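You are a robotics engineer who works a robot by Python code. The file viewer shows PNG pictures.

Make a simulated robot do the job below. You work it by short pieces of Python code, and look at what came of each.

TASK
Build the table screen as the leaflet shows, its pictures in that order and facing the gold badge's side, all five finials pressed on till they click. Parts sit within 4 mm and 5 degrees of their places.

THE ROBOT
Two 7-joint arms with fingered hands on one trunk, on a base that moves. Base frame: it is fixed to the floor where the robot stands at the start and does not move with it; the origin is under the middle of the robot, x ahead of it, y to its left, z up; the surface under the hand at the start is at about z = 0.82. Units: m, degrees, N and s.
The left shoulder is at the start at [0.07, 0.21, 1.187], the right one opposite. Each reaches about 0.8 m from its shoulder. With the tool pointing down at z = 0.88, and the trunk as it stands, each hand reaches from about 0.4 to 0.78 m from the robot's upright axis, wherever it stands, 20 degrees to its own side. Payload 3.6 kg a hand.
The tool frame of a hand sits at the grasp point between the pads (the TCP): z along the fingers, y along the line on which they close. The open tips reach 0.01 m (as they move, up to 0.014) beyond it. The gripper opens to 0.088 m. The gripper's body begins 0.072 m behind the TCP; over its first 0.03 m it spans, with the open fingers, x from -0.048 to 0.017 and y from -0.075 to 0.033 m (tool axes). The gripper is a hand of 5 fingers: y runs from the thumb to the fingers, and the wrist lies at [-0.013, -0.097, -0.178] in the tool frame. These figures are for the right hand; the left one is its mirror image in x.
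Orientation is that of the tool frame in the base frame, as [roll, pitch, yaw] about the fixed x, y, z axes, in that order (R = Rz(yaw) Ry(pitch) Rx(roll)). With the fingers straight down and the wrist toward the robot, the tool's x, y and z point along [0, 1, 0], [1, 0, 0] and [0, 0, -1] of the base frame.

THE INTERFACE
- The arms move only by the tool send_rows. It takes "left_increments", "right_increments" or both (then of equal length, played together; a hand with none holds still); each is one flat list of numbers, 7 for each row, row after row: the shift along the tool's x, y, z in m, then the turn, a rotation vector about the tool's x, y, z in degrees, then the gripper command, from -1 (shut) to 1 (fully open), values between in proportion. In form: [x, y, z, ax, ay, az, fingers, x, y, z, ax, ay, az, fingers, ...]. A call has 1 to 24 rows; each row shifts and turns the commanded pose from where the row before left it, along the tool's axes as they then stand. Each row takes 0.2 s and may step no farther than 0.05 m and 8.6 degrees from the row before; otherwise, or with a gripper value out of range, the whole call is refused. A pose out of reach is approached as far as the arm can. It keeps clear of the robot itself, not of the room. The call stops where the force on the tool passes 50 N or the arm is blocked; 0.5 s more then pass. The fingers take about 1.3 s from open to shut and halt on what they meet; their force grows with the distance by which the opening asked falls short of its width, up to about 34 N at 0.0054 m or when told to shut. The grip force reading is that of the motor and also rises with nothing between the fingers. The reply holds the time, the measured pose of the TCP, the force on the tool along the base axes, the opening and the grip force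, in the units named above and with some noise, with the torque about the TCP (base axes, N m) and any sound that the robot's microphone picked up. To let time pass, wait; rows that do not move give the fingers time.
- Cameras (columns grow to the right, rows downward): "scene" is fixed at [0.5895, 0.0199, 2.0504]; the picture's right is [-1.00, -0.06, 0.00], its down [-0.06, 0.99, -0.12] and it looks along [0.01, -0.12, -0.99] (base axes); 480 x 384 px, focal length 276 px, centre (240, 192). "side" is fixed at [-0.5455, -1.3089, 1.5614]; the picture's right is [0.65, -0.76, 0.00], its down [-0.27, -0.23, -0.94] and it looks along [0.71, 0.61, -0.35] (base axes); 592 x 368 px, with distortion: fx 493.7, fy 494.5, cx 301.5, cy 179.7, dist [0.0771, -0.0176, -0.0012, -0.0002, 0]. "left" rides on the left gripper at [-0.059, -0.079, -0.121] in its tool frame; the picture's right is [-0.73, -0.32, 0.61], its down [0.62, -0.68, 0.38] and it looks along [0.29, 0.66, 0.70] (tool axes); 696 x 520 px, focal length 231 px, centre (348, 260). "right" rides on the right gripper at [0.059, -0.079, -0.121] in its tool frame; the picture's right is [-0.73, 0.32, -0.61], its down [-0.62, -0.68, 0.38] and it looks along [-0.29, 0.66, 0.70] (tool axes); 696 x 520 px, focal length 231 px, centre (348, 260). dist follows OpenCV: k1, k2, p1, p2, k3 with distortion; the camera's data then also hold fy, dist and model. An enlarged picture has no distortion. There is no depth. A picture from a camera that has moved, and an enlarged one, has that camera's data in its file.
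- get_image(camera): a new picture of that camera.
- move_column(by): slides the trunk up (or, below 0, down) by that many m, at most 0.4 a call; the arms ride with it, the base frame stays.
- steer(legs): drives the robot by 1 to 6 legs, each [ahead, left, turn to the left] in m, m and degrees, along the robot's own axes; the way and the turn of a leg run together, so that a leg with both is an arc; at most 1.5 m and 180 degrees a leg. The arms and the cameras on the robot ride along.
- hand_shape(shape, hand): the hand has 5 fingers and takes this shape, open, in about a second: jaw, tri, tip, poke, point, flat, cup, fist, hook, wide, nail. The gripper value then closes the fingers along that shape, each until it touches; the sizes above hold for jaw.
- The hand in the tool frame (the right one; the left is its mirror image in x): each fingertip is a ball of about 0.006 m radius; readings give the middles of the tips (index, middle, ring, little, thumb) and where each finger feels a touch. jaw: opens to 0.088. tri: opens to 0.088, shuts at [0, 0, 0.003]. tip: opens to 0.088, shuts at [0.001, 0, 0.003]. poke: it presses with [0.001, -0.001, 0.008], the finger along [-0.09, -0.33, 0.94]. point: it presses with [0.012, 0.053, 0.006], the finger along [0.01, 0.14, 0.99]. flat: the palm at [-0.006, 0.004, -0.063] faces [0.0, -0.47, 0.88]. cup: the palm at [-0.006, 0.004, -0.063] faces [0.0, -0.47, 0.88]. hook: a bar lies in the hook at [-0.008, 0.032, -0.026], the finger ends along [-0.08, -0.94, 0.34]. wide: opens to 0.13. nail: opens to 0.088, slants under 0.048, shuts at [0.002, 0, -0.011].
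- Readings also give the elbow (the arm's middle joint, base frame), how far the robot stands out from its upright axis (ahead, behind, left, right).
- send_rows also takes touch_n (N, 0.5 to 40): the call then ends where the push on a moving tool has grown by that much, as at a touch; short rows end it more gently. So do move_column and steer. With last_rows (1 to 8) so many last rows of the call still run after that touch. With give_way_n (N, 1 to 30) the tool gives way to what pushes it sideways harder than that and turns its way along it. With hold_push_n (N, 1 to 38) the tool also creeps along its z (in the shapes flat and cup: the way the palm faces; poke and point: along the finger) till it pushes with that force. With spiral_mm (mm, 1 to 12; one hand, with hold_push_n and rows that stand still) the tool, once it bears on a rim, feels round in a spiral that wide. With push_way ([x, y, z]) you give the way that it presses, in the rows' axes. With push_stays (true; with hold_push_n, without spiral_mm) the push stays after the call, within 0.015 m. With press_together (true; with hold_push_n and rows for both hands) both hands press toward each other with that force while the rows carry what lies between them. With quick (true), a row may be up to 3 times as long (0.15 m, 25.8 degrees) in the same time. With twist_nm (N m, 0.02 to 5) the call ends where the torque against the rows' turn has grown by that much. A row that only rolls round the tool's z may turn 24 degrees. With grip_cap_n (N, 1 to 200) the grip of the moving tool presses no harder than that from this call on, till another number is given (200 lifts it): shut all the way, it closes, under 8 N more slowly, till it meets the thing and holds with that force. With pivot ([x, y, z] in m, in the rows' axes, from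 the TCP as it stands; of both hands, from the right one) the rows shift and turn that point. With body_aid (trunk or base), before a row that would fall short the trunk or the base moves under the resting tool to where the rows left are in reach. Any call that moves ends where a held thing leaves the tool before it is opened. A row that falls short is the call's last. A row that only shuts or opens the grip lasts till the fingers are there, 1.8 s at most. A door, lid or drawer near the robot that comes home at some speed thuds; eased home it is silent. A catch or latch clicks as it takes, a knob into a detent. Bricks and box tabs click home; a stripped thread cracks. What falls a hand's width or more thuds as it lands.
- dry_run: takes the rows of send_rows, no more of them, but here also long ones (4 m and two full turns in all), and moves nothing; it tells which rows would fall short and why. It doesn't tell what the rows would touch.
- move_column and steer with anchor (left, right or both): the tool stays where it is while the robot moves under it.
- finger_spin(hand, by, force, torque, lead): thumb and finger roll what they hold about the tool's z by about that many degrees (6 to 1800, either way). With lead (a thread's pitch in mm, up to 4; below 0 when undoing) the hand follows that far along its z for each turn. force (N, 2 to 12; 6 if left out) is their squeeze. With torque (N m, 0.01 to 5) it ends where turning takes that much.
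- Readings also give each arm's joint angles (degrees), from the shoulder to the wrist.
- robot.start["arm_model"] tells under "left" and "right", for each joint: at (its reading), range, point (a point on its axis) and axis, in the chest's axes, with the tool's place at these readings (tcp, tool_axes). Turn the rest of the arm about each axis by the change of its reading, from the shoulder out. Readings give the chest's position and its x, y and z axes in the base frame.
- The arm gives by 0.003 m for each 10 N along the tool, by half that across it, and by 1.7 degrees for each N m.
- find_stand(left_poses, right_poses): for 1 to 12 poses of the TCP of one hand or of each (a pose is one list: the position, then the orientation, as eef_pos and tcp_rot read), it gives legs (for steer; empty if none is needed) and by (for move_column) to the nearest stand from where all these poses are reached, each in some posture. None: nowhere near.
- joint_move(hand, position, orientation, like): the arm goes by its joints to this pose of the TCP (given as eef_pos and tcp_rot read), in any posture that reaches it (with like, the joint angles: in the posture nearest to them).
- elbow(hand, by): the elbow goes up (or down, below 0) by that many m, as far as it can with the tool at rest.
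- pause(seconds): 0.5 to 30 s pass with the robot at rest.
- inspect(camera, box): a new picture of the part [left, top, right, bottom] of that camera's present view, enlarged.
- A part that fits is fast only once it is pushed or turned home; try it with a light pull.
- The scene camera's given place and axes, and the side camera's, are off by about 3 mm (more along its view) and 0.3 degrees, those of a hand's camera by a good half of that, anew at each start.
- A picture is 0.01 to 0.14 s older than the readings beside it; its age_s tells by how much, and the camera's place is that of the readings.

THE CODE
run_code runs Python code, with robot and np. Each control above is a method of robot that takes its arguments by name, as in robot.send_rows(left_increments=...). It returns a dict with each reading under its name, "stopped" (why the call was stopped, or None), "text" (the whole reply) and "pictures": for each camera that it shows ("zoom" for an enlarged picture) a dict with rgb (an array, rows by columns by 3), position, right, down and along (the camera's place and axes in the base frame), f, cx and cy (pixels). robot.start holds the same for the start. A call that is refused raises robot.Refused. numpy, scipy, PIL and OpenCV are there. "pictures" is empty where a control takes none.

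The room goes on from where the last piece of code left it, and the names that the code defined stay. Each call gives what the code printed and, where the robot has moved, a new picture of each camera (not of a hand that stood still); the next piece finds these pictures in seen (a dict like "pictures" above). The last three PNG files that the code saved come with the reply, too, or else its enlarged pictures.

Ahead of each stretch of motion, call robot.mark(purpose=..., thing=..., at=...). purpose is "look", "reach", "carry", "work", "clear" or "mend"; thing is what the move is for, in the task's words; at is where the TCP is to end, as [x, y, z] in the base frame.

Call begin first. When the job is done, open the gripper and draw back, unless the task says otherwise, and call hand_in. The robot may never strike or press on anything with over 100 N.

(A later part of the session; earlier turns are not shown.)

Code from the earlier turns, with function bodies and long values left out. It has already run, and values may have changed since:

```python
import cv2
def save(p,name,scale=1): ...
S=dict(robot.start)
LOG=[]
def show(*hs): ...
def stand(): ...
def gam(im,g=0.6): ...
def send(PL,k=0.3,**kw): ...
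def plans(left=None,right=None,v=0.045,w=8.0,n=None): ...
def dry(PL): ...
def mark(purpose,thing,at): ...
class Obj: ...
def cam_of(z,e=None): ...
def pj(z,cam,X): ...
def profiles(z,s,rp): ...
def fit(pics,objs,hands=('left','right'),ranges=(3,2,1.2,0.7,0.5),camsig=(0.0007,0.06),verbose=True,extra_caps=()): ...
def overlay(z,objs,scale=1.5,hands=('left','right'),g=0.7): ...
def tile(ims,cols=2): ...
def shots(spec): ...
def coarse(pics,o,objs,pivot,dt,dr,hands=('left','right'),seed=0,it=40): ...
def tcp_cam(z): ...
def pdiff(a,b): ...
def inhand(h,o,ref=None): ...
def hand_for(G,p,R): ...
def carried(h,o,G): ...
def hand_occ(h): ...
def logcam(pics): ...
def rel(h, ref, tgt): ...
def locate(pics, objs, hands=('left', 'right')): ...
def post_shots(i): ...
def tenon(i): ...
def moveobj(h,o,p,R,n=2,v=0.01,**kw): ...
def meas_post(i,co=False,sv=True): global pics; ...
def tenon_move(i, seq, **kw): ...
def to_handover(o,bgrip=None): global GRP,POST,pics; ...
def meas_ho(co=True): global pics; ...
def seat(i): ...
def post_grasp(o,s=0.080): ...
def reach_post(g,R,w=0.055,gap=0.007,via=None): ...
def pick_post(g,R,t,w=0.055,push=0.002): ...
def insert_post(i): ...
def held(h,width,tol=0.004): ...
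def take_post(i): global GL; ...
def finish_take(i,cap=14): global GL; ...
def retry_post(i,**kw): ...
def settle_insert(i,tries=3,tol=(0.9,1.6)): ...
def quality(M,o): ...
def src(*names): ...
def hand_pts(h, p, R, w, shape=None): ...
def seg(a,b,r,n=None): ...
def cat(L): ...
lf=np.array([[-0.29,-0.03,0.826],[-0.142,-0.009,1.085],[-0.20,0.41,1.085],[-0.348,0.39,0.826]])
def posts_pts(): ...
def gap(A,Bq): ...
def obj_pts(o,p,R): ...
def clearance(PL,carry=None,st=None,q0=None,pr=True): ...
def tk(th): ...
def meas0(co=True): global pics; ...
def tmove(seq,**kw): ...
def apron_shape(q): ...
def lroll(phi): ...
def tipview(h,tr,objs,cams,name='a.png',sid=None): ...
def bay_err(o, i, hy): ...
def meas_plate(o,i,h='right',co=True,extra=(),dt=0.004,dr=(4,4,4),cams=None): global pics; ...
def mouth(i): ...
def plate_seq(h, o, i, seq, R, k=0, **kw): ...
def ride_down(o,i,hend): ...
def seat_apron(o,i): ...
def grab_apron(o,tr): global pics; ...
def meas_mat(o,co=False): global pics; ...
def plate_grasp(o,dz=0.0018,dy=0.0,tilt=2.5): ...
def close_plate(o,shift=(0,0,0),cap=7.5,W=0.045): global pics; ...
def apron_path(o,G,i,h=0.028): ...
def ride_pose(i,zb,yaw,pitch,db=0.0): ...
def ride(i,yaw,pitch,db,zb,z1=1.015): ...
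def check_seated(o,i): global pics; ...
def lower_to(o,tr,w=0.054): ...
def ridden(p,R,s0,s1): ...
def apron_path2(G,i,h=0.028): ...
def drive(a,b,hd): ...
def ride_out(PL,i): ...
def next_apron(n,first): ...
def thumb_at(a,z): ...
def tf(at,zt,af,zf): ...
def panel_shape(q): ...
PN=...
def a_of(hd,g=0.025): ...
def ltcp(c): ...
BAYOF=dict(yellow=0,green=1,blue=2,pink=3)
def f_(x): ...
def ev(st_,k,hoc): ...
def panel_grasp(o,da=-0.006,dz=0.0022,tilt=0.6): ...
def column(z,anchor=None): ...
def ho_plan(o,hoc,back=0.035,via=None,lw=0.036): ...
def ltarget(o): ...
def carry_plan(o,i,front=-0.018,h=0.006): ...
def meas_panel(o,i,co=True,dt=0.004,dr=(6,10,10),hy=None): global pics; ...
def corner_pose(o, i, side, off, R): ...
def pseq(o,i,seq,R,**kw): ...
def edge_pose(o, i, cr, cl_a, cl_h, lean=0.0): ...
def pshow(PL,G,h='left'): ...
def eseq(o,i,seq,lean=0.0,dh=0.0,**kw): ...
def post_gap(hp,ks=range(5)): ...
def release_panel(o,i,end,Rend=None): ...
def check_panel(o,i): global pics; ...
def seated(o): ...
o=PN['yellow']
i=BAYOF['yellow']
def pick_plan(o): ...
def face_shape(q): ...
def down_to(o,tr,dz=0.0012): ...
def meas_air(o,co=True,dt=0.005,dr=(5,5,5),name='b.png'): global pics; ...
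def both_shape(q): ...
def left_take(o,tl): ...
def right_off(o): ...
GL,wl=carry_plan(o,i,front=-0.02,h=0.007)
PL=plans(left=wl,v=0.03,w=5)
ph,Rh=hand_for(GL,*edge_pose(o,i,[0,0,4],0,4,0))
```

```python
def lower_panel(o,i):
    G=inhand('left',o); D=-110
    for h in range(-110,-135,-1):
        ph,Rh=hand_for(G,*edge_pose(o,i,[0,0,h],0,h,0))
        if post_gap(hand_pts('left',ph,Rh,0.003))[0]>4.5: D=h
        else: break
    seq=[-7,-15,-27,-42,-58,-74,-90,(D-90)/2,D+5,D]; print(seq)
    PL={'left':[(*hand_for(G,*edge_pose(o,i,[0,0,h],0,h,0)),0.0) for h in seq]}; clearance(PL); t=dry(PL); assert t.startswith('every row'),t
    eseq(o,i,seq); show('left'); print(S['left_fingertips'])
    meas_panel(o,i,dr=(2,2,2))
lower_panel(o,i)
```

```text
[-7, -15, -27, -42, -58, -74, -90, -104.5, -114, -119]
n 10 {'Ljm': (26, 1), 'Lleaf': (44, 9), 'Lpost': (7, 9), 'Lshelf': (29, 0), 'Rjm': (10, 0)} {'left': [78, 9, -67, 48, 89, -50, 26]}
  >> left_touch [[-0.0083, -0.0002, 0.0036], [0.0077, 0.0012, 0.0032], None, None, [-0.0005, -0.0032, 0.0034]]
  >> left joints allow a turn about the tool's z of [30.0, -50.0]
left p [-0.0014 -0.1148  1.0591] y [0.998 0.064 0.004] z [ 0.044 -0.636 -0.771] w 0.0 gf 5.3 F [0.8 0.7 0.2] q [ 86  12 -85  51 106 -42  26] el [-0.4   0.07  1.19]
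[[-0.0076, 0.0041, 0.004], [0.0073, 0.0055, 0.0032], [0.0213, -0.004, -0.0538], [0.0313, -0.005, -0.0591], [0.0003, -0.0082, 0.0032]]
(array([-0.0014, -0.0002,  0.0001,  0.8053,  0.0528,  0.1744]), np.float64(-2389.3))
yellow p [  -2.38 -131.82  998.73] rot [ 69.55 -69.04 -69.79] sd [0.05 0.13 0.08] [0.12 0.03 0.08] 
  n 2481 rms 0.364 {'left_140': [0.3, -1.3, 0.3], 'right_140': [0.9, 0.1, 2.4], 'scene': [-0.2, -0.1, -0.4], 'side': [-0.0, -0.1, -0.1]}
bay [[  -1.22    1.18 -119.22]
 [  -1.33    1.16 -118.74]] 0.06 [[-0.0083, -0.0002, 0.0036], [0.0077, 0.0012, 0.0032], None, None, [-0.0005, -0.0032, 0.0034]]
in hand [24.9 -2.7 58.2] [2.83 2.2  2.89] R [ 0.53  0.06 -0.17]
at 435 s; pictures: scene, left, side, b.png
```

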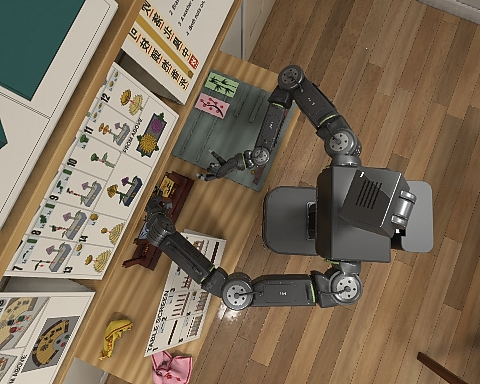

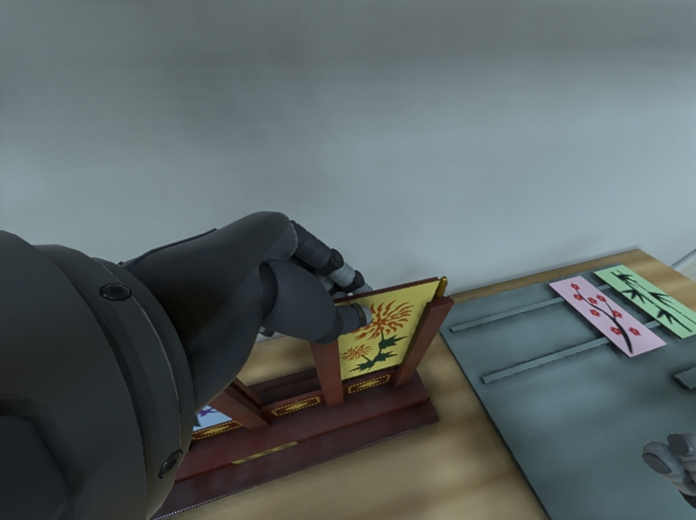

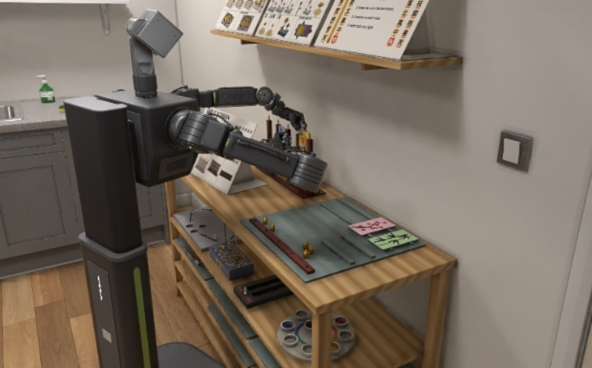

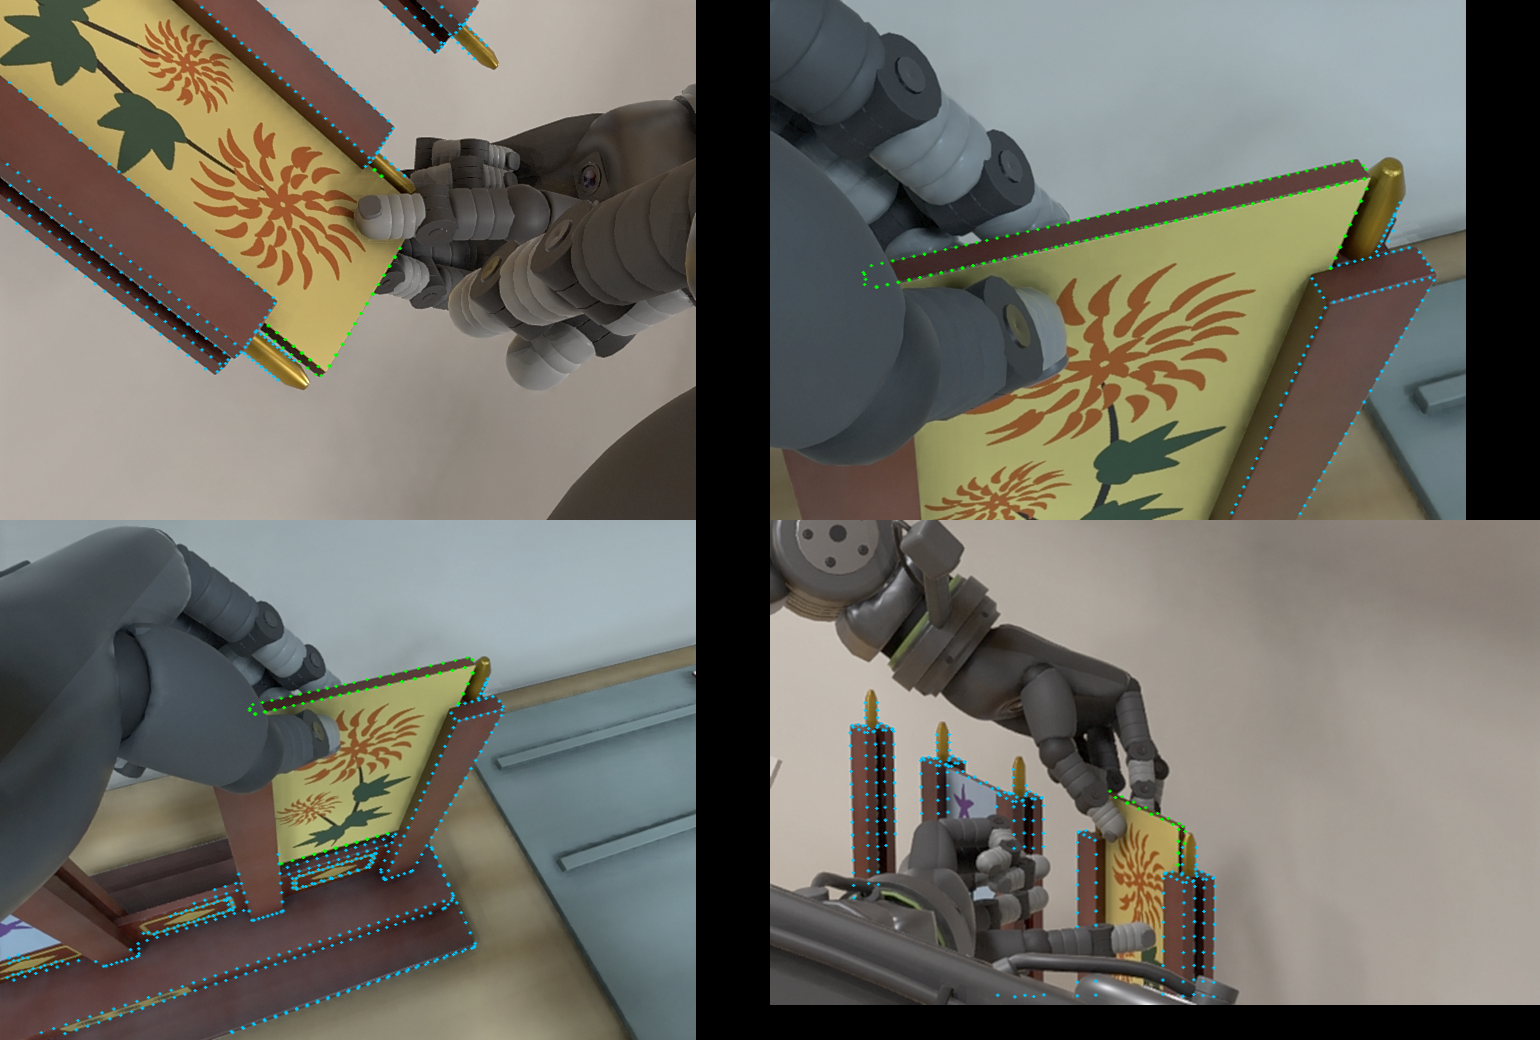

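```python
release_panel(o,i,np.array([-0.075,-0.11,1.15]))
check_panel(o,i)
zc=stand()[3]
for st_ in [(-0.668,-0.55,28,zc),(-0.66,-0.52,20,zc),(-0.66,-0.55,18,zc),(-0.652,-0.58,10,zc),(-0.655,-0.6,14,zc),(-0.652,-0.25,10,zc),(-0.655,-0.27,14,zc),(-0.656,-0.27,17,zc)]:
    print(np.round(st_,3),ev(st_,'green',np.array([-0.07,st_[1]+0.02,1.075])))
```

```text
n 6 {'Ljm': (26, 5), 'Lleaf': (47, 0), 'Lpost': (9, 1), 'Rjm': (9, 0)} {'left': [89, 24, -73, 74, 94, -55, 40]}
  >> left joints allow a turn about the tool's z of [70.0, -70.0]
left p [-0.0756 -0.1103  1.1504] y [ 1.    -0.002 -0.   ] z [-0.001 -0.617 -0.787] w 0.0356 gf 0.1 F [ 0.  0. -1.] q [ 99  26 -89  76 107 -46  39] el [-0.44  0.13  1.25]
yellow p [  -1.63 -132.44  973.22] rot [ 69.4  -69.4  -69.23] sd [0.1  0.51 0.08] [0.18 0.05 0.2 ] 
  n 1945 rms 0.368 {'left_141': [-0.1, -0.9, 0.5], 'right_141': [1.2, 0.3, 2.3], 'scene': [0.1, -0.2, -0.3], 'side': [0.0, -0.2, -0.1]}
bay [[  -0.09   -0.07 -144.39]
 [  -0.32   -0.09 -144.59]] -0.18
[-0.668 -0.55  28.     1.205] [(16, 49), (12, 131), (17, 59), (-152, 22), (-148, 22)]
[-0.66  -0.52  20.     1.205] [(11, 40), (16, 127), (32, 74), (-99, 22), (-96, 22)]
[-0.66  -0.55  18.     1.205] [(12, 38), (18, 126), (32, 77), (-105, 22), (-107, 22)]
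[-0.652 -0.58  10.     1.205] [(8, 19), (23, 121), (32, 89), (-87, 24), (-94, 26)]
[-0.655 -0.6   14.     1.205] [(13, 33), (20, 123), (32, 84), (-112, 22), (-120, 22)]
[-0.652 -0.25  10.     1.205] [(-71, 30), (23, 121), (32, 89), (21, 58), (30, 63)]
[-0.655 -0.27  14.     1.205] [(-61, 29), (20, 123), (32, 84), (18, 46), (27, 52)]
[-0.656 -0.27  17.     1.205] [(-53, 13), (18, 126), (32, 80), (17, 38), (26, 45)]
at 438 s; pictures: scene, left, side, b.png
```

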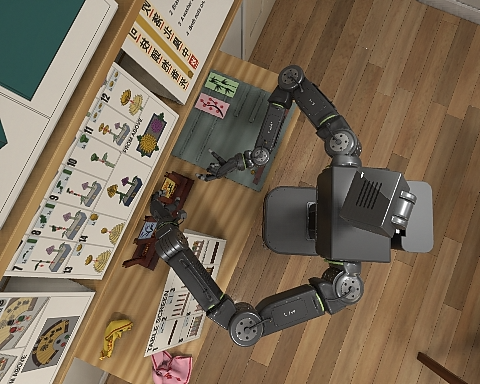

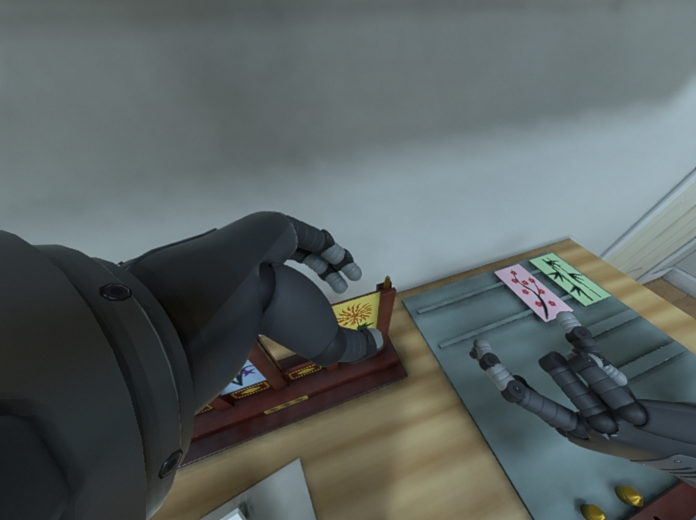

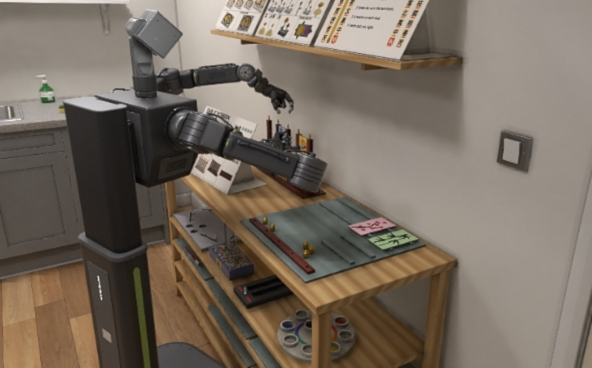

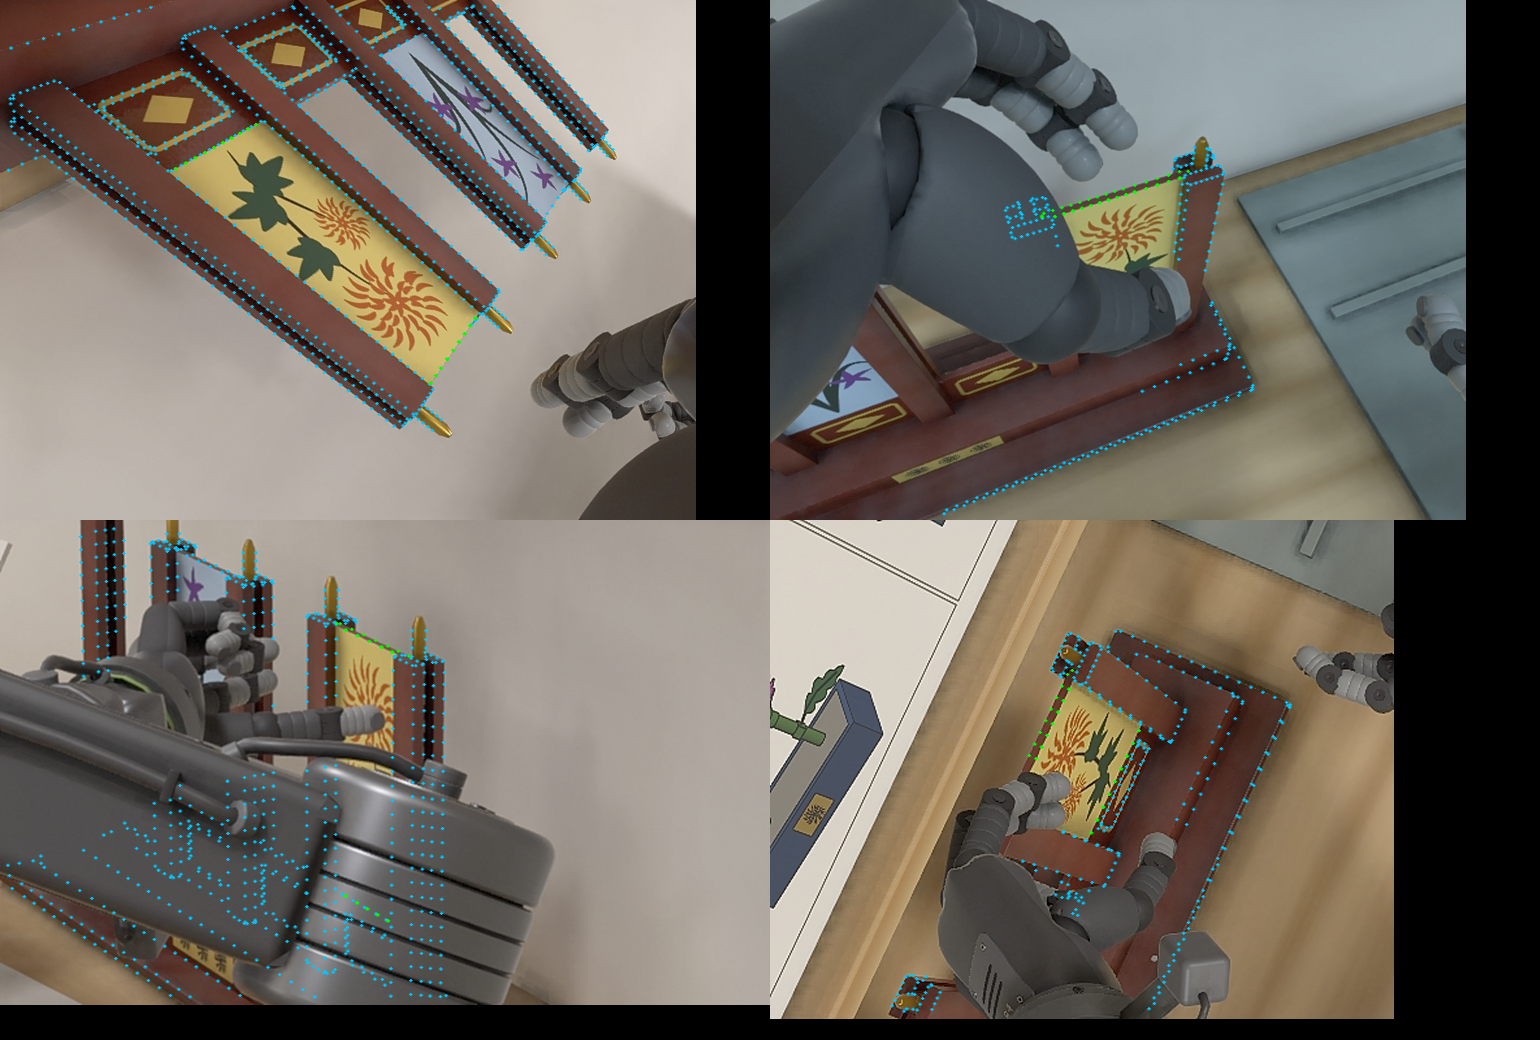

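```python
seated(o)
o=PN['green']; i=BAYOF['green']; gp,Rp=panel_grasp(o)
mark('reach','green picture panel',gp)
drive(-0.66,-0.518,20.4); show()
PL=plans(right=pick_plan(o)); clearance(PL); t=dry(PL); print(t[:300]); assert t.startswith('every row')
send(PL); show('right'); tr=meas_mat(o,co=True)
```

```text
stand [-0.6618 -0.5155 20.      1.2056]
left p [-0.0741 -0.3348  1.1497] y [ 1.    -0.003 -0.   ] z [-0.002 -0.617 -0.787] w 0.0356 gf 0.0 F [ 0.3 -0.3  0.6] q [ 99  26 -89  76 107 -46  39] el [-0.44 -0.1   1.25]
right p [-0.1104 -0.493   1.0678] y [0.007 1.    0.001] z [ 1.    -0.007 -0.002] w 0.0828 gf 0.1 F [ 0.  -0.7 -0.4] q [ 56  61 -82 135 -29 -57   4] el [-0.3  -0.88  1.11]
n 14 {'Ljm': (26, 13), 'Rjm': (9, 12), 'Rtable': (29, 13), 'Rwall': (45, 13)} {'right': [62, 49, -68, 46, 116, -71, -86]}
every row is in reach
  >> right joints allow a turn about the tool's z of [40.0, -10.0]
right p [ 0.0044 -0.6745  0.868 ] y [-0.007  1.     0.012] z [-0.     0.012 -1.   ] w 0.0828 gf 0.0 F [-0.5  0.4  0.2] q [ 70  52 -86  50 128 -66 -87] el [-0.26 -0.83  1.13]
green p [  11.86 -673.61  838.29] rot [  0.19   0.08 -89.87] sd [0.09 0.1  0.1 ] [0.08 0.06 0.06] 
  n 405 rms 0.251 {'right_142': [1.1, -0.0, -0.2], 'scene': [-0.5, -0.8, -0.4], 'side': [0.3, -0.5, -0.8]}
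in tool [-6.2  0.4 29.2] off (array([ 1.74,  0.2 , -1.68]), array([0.18, 0.06, 0.22])) 
 tips in plate [[-48.3, -14.5, 27.6], [-49.8, 0.1, 27.7], [50.3, -5.5, 27.5]]
at 444 s; pictures: scene, right, left, side, b.png
```

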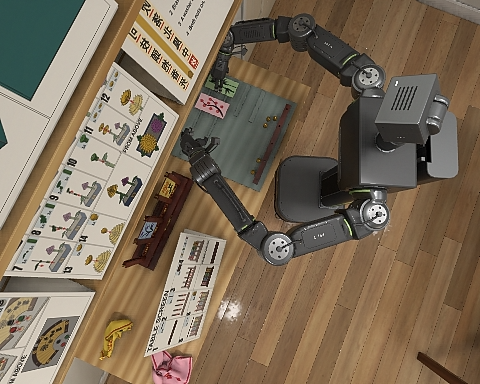

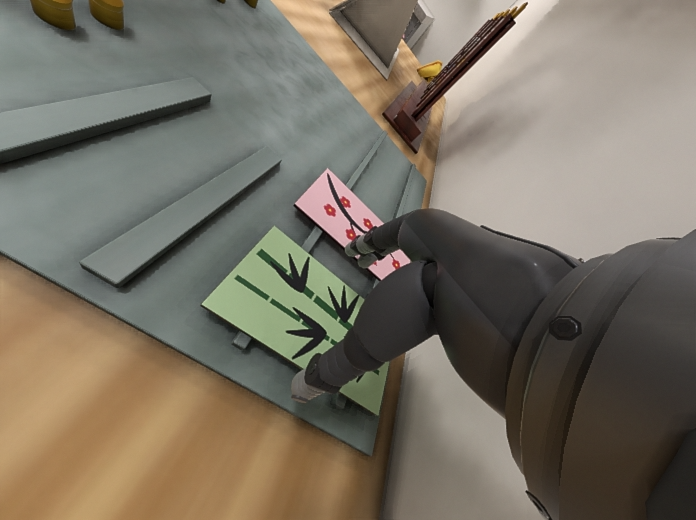

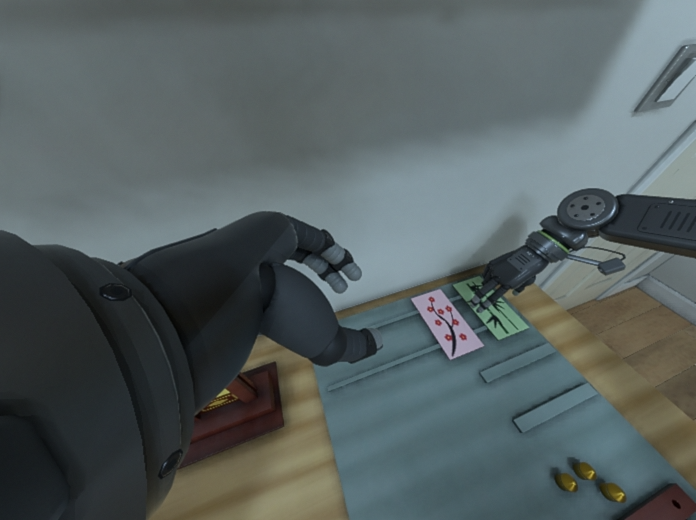

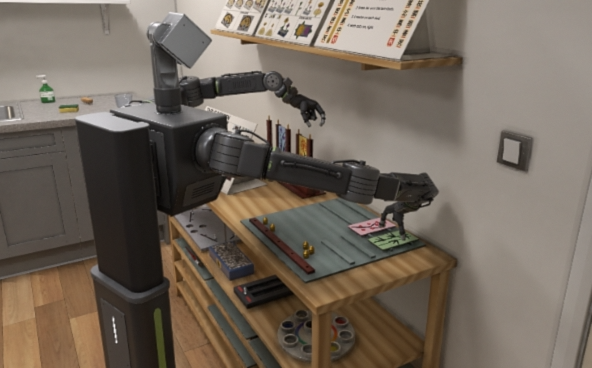

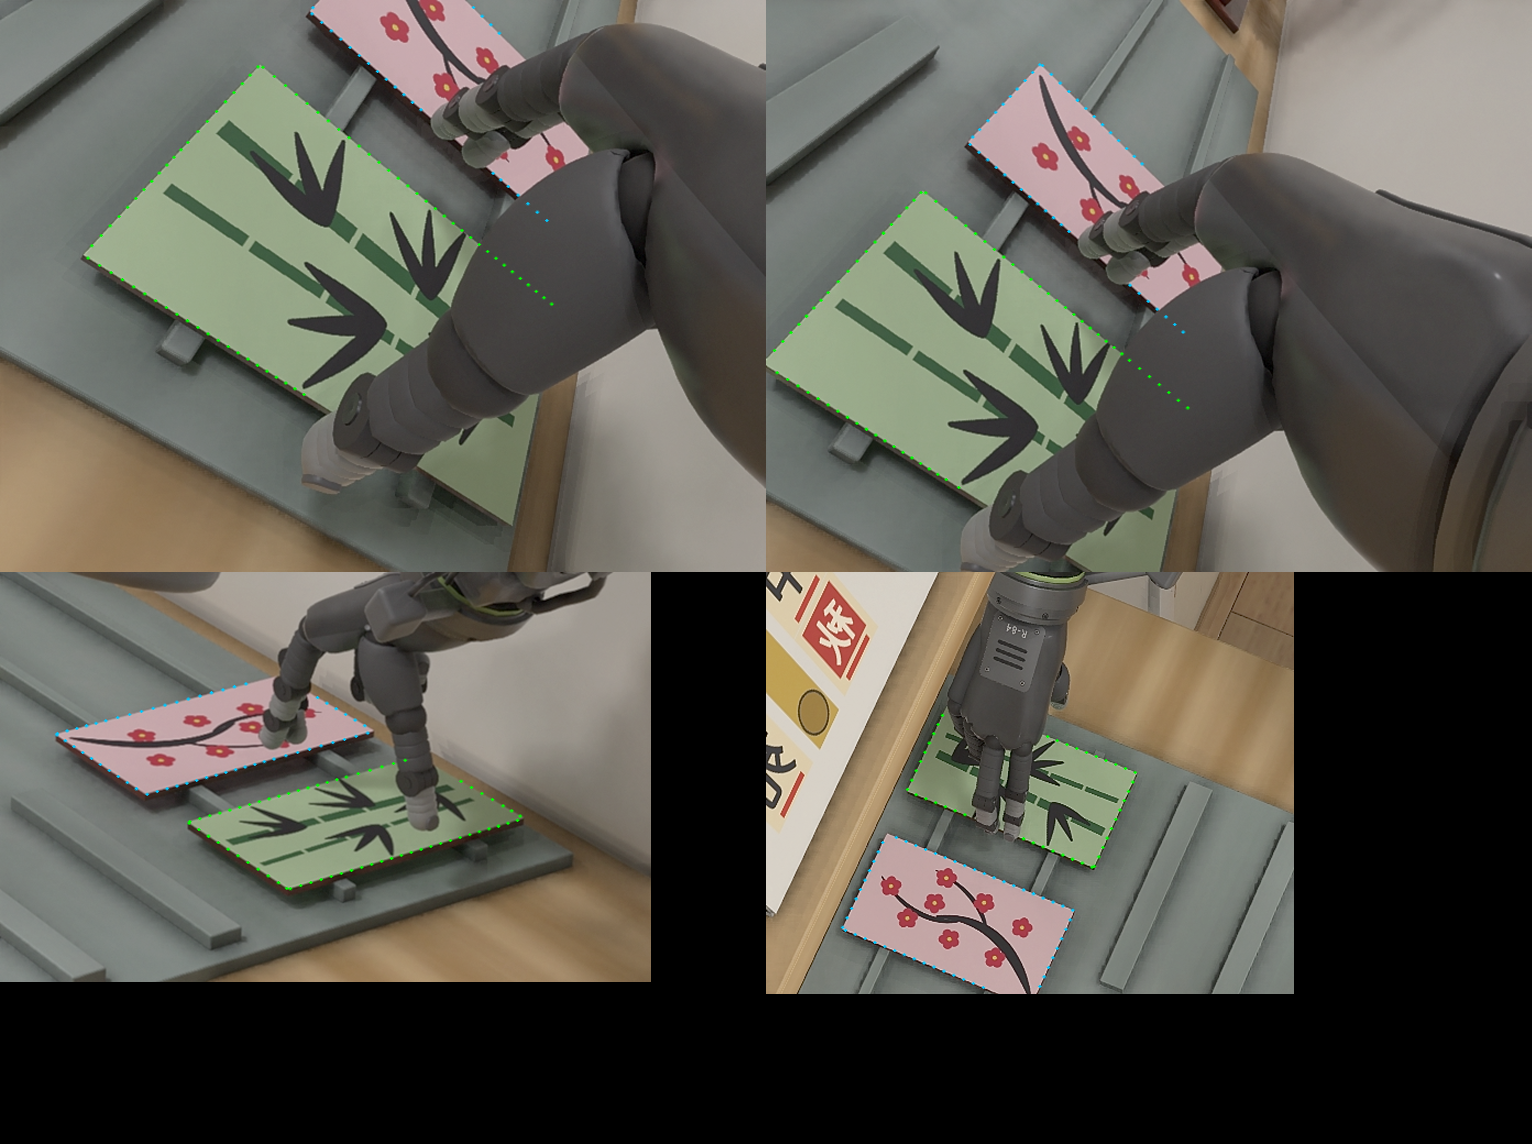

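```python
tr=down_to(o,tr)
zs=shots([('scene',lf.mean(0)+[0.03,0.0,0.05],4),('side',lf.mean(0),6)])
def rectify(z,C,w=1400,h=1000):
    uv=pj(z,cam_of(z),np.array(C))[0].astype(np.float32); M=cv2.getPerspectiveTransform(uv,np.float32([[0,0],[w,0],[w,h],[0,h]])); return cv2.warpPerspective(z['rgb'],M,(w,h),flags=cv2.INTER_CUBIC)
z=shots([('scene',lf.mean(0),2.9)])[0]
save(rectify(z,[lf[2],lf[1],lf[0],lf[3]]),'a.png')
```

```text
>> right joints allow a turn about the tool's z of [40.0, -10.0]
right p [ 0.0045 -0.6739  0.8401] y [0.   1.   0.01] z [-0.002  0.01  -1.   ] w 0.0828 gf 0.1 F [0.5 0.8 0.2] q [ 66  48 -84  44 128 -65 -91] el [-0.26 -0.82  1.12]
green p [  11.88 -673.64  838.32] rot [  0.17   0.07 -89.87] sd [0.1  0.12 0.1 ] [0.09 0.06 0.07] 
  n 376 rms 0.263 {'right_143': [-0.7, 0.6, 0.2], 'scene': [-0.5, -0.8, -0.3], 'side': [0.0, -0.7, -0.7]}
in tool [-5.1  0.   1. ] off (array([ 2.63,  0.14, -1.88]), array([0.47, 0.12, 0.03])) 
 tips in plate [[-49.1, -13.0, -0.6], [-50.5, 1.6, -0.4], [49.5, -4.9, -0.8]]
at 445 s; pictures: scene, right, side, b.png, a.png
```

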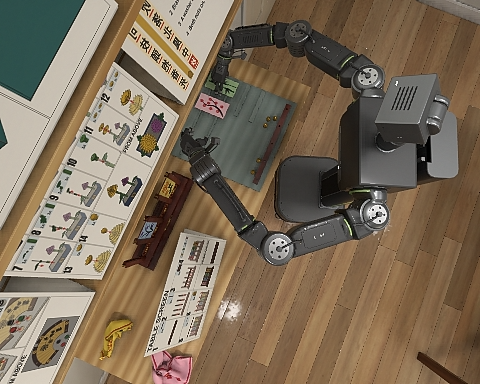

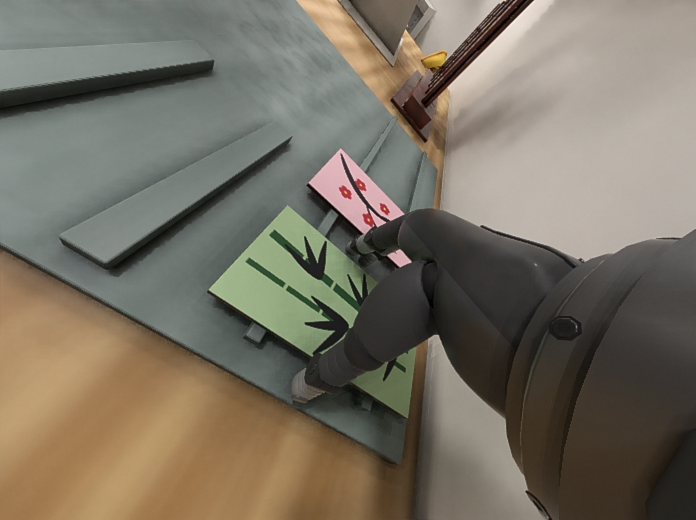

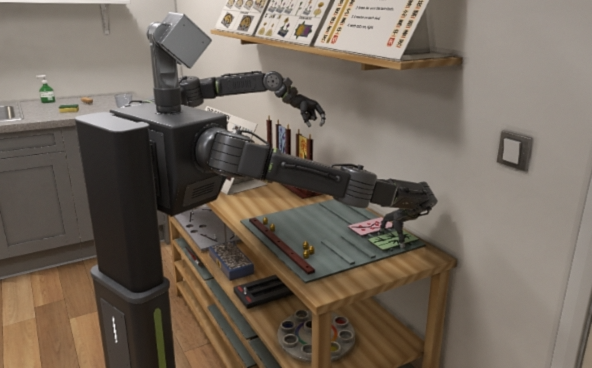

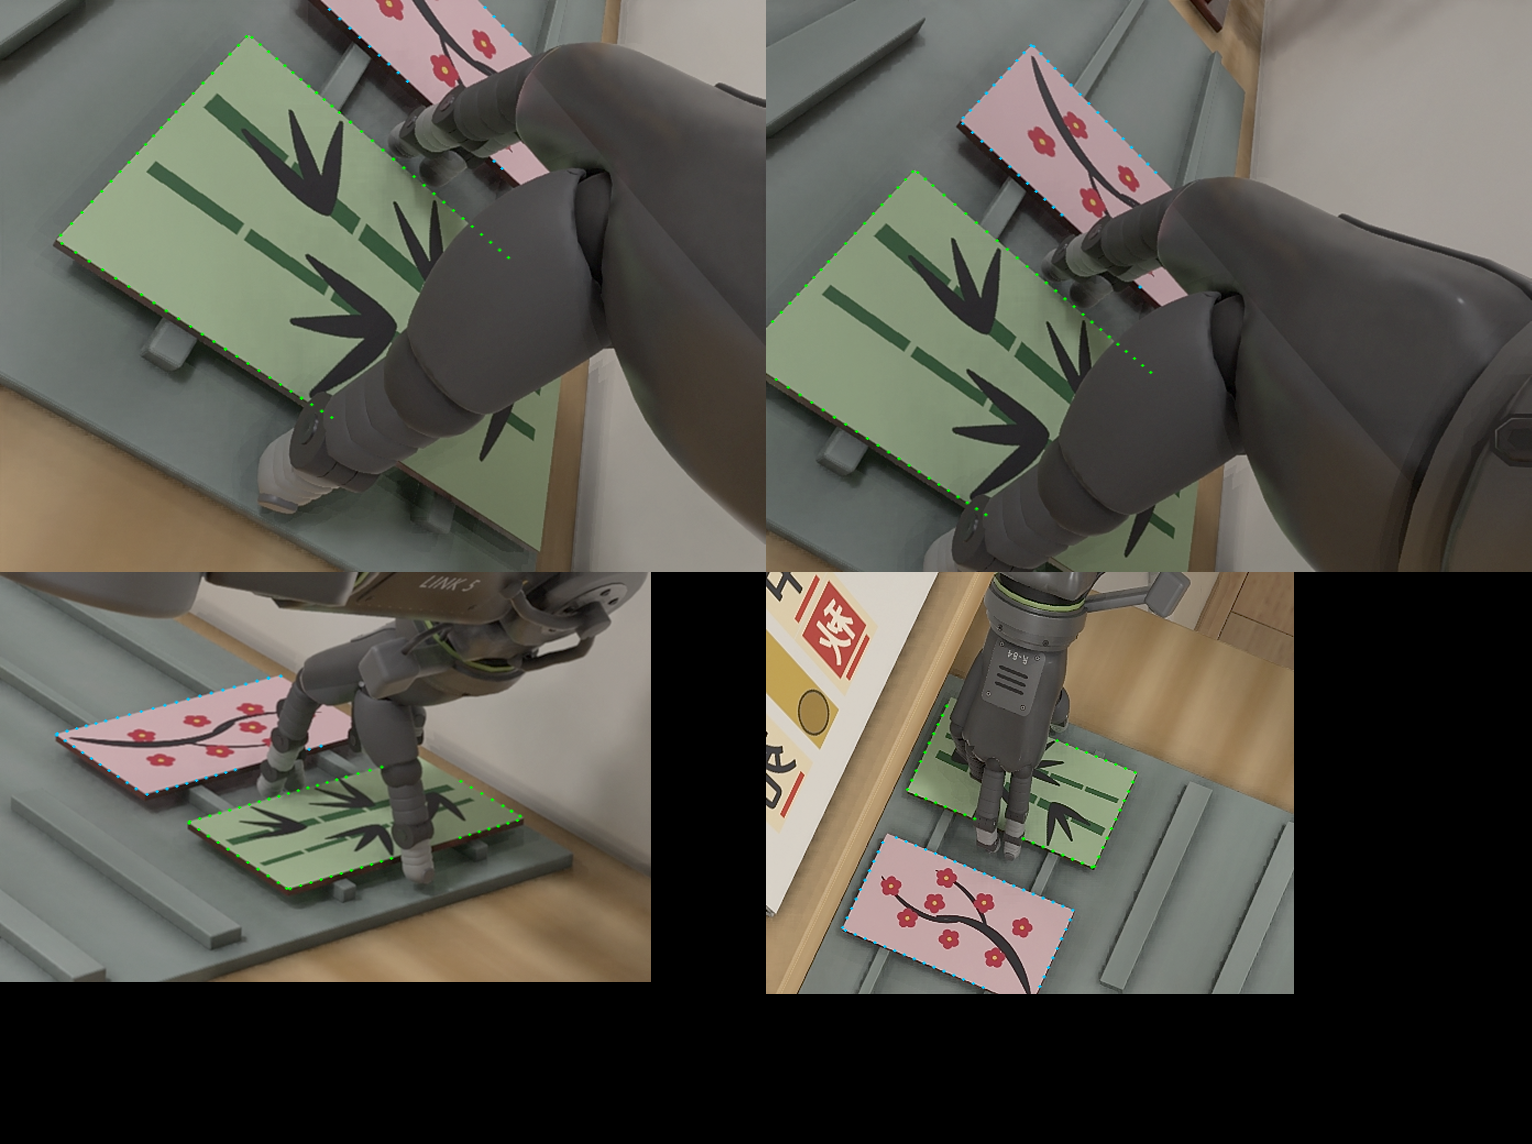

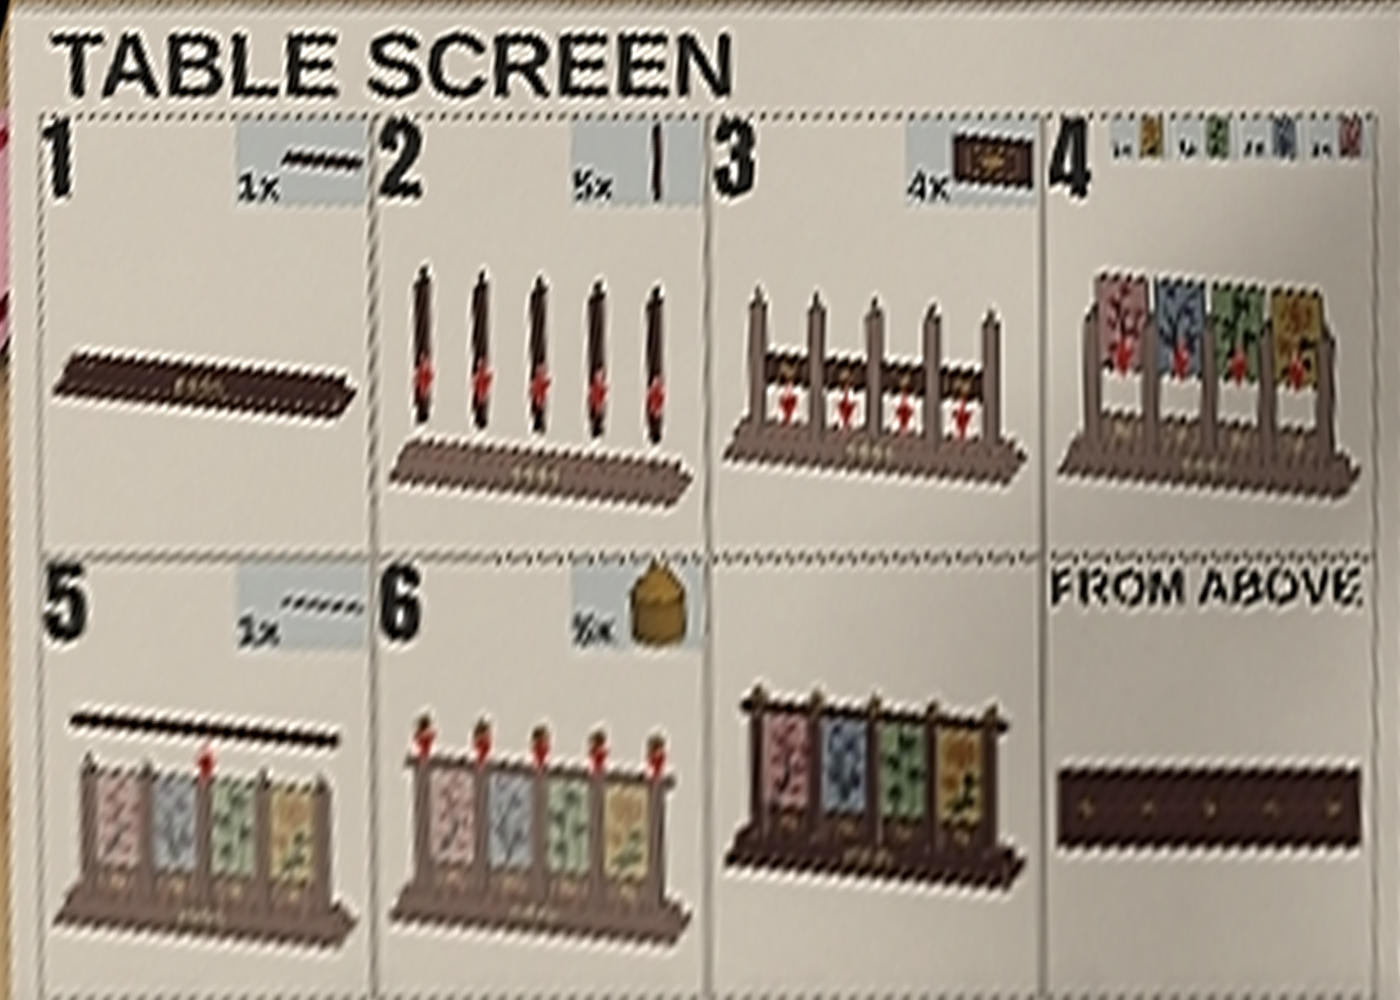

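```python
def lfp(u,v): return lf[2]+(lf[1]-lf[2])*u+(lf[3]-lf[2])*v
ims=[]
for (u0,v0,u1,v1) in [(0.52,0.66,0.74,0.9),(0.76,0.24,0.98,0.48)]:
    acc=0
    for k in range(3):
        z=shots([('scene',lfp((u0+u1)/2,(v0+v1)/2),6)])[0]
        acc=acc+rectify(z,[lfp(u0,v0),lfp(u1,v0),lfp(u1,v1),lfp(u0,v1)],700,560).astype(float)
    ims.append(gam((acc/3).astype(np.uint8),0.7))
z=shots([('side',lfp(0.87,0.3),6)])[0]; ims.append(gam(z['rgb'],0.8))
z=shots([('side',o.p,6)])[0]; ims.append(rectify(z,[o.w([-.038,.0714,.0018]),o.w([.038,.0714,.0018]),o.w([.038,-.0714,.0018]),o.w([-.038,-.0714,.0018])],280,520))
save(tile(ims),'a.png')
```

```text
at 445 s; pictures: a.png
```

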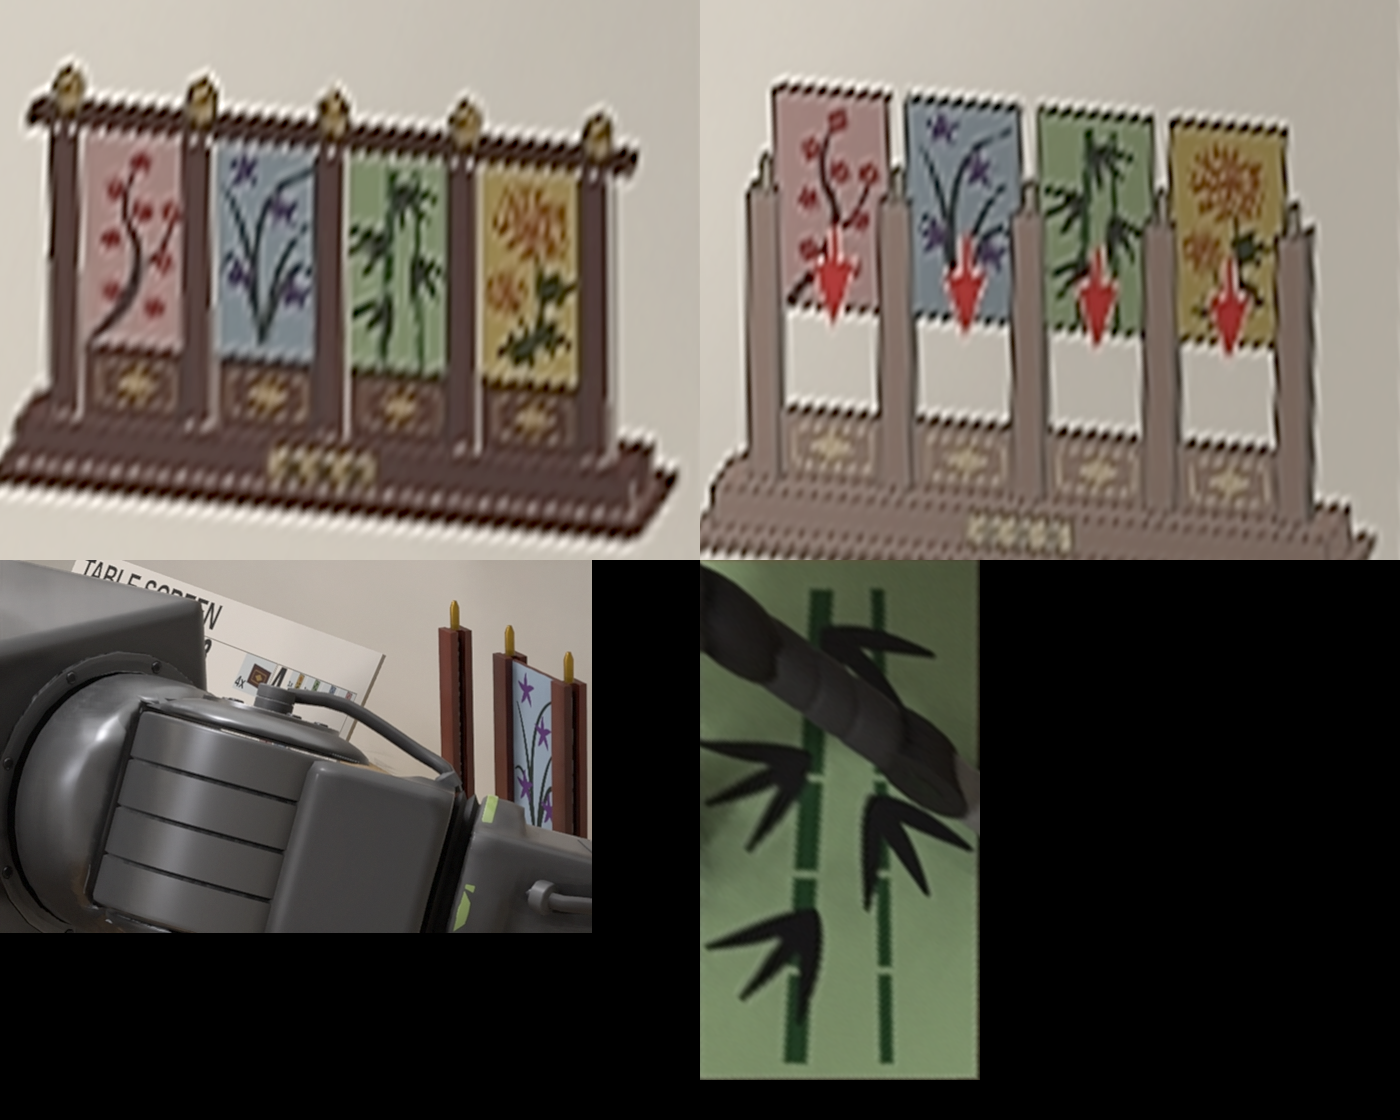

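```python
ok,Gt=close_plate(o,cap=7.5,W=0.076); print(LOG[-1].get('right_touch'))
G=inhand('right',o); hoc=np.array([-0.07,stand()[1]+0.022,1.075])
wl,wr=ho_plan(o,hoc); PL=plans(wl,wr,v=0.035,w=7); clearance(PL,carry=('right',o,G)); print(dry(PL)[:200])
```

```text
>> left_mean force [-0.18, 0.09, 0.09]
  >> right_mean force [0.03, 0.04, 0.01]
  >> right_touch [[0.0064, 0.0403, 0.0022], [-0.0069, 0.0397, 0.0043], None, None, [0.0008, -0.0361, 0.001]]
  >> right joints allow a turn about the tool's z of [40.0, -10.0]
right p [ 0.0046 -0.6738  0.8401] y [0.   1.   0.01] z [ 0.    0.01 -1.  ] w 0.0732 gf 7.5 F [ 0.1  0.6 -0.5] q [ 66  48 -84  44 128 -65 -91] el [-0.26 -0.82  1.12]
green p [  12.18 -672.5   838.58] rot [  0.     0.37 -89.6 ] sd [0.1  0.12 0.1 ] [0.09 0.06 0.07] 
  n 352 rms 0.263 {'right_154': [-0.9, 0.8, 0.6], 'scene': [-0.5, -0.7, -0.3], 'side': [-0.0, -0.8, -0.6]}
ok True [-5.3  1.1  0.3] [[-0.008, -1.0, -0.004], [-1.0, 0.008, 0.011], [-0.01, 0.004, -1.0]] [[0.0066, 0.0442, 0.0029], [-0.0076, 0.0437, 0.0048], [-0.0211, -0.006, -0.051], [-0.0293, -0.0072, -0.0559], [-0.0002, -0.0408, 0.0028]]
[[0.0064, 0.0403, 0.0022], [-0.0069, 0.0397, 0.0043], None, None, [0.0008, -0.0361, 0.001]]
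n 15 {'Ljm': (28, 5), 'Rjm': (14, 0), 'Rtable': (17, 0), 'LR': (40, 14), 'o-other': (16, 14), 'o-table': (24, 0)} {'left': [94, 11, -79, 74, 86, -52, 58], 'right': [31, 54, -48, 127, -20, -42, -14]}
every row is in reach
at 447 s; pictures: scene, right, side, a.png
```

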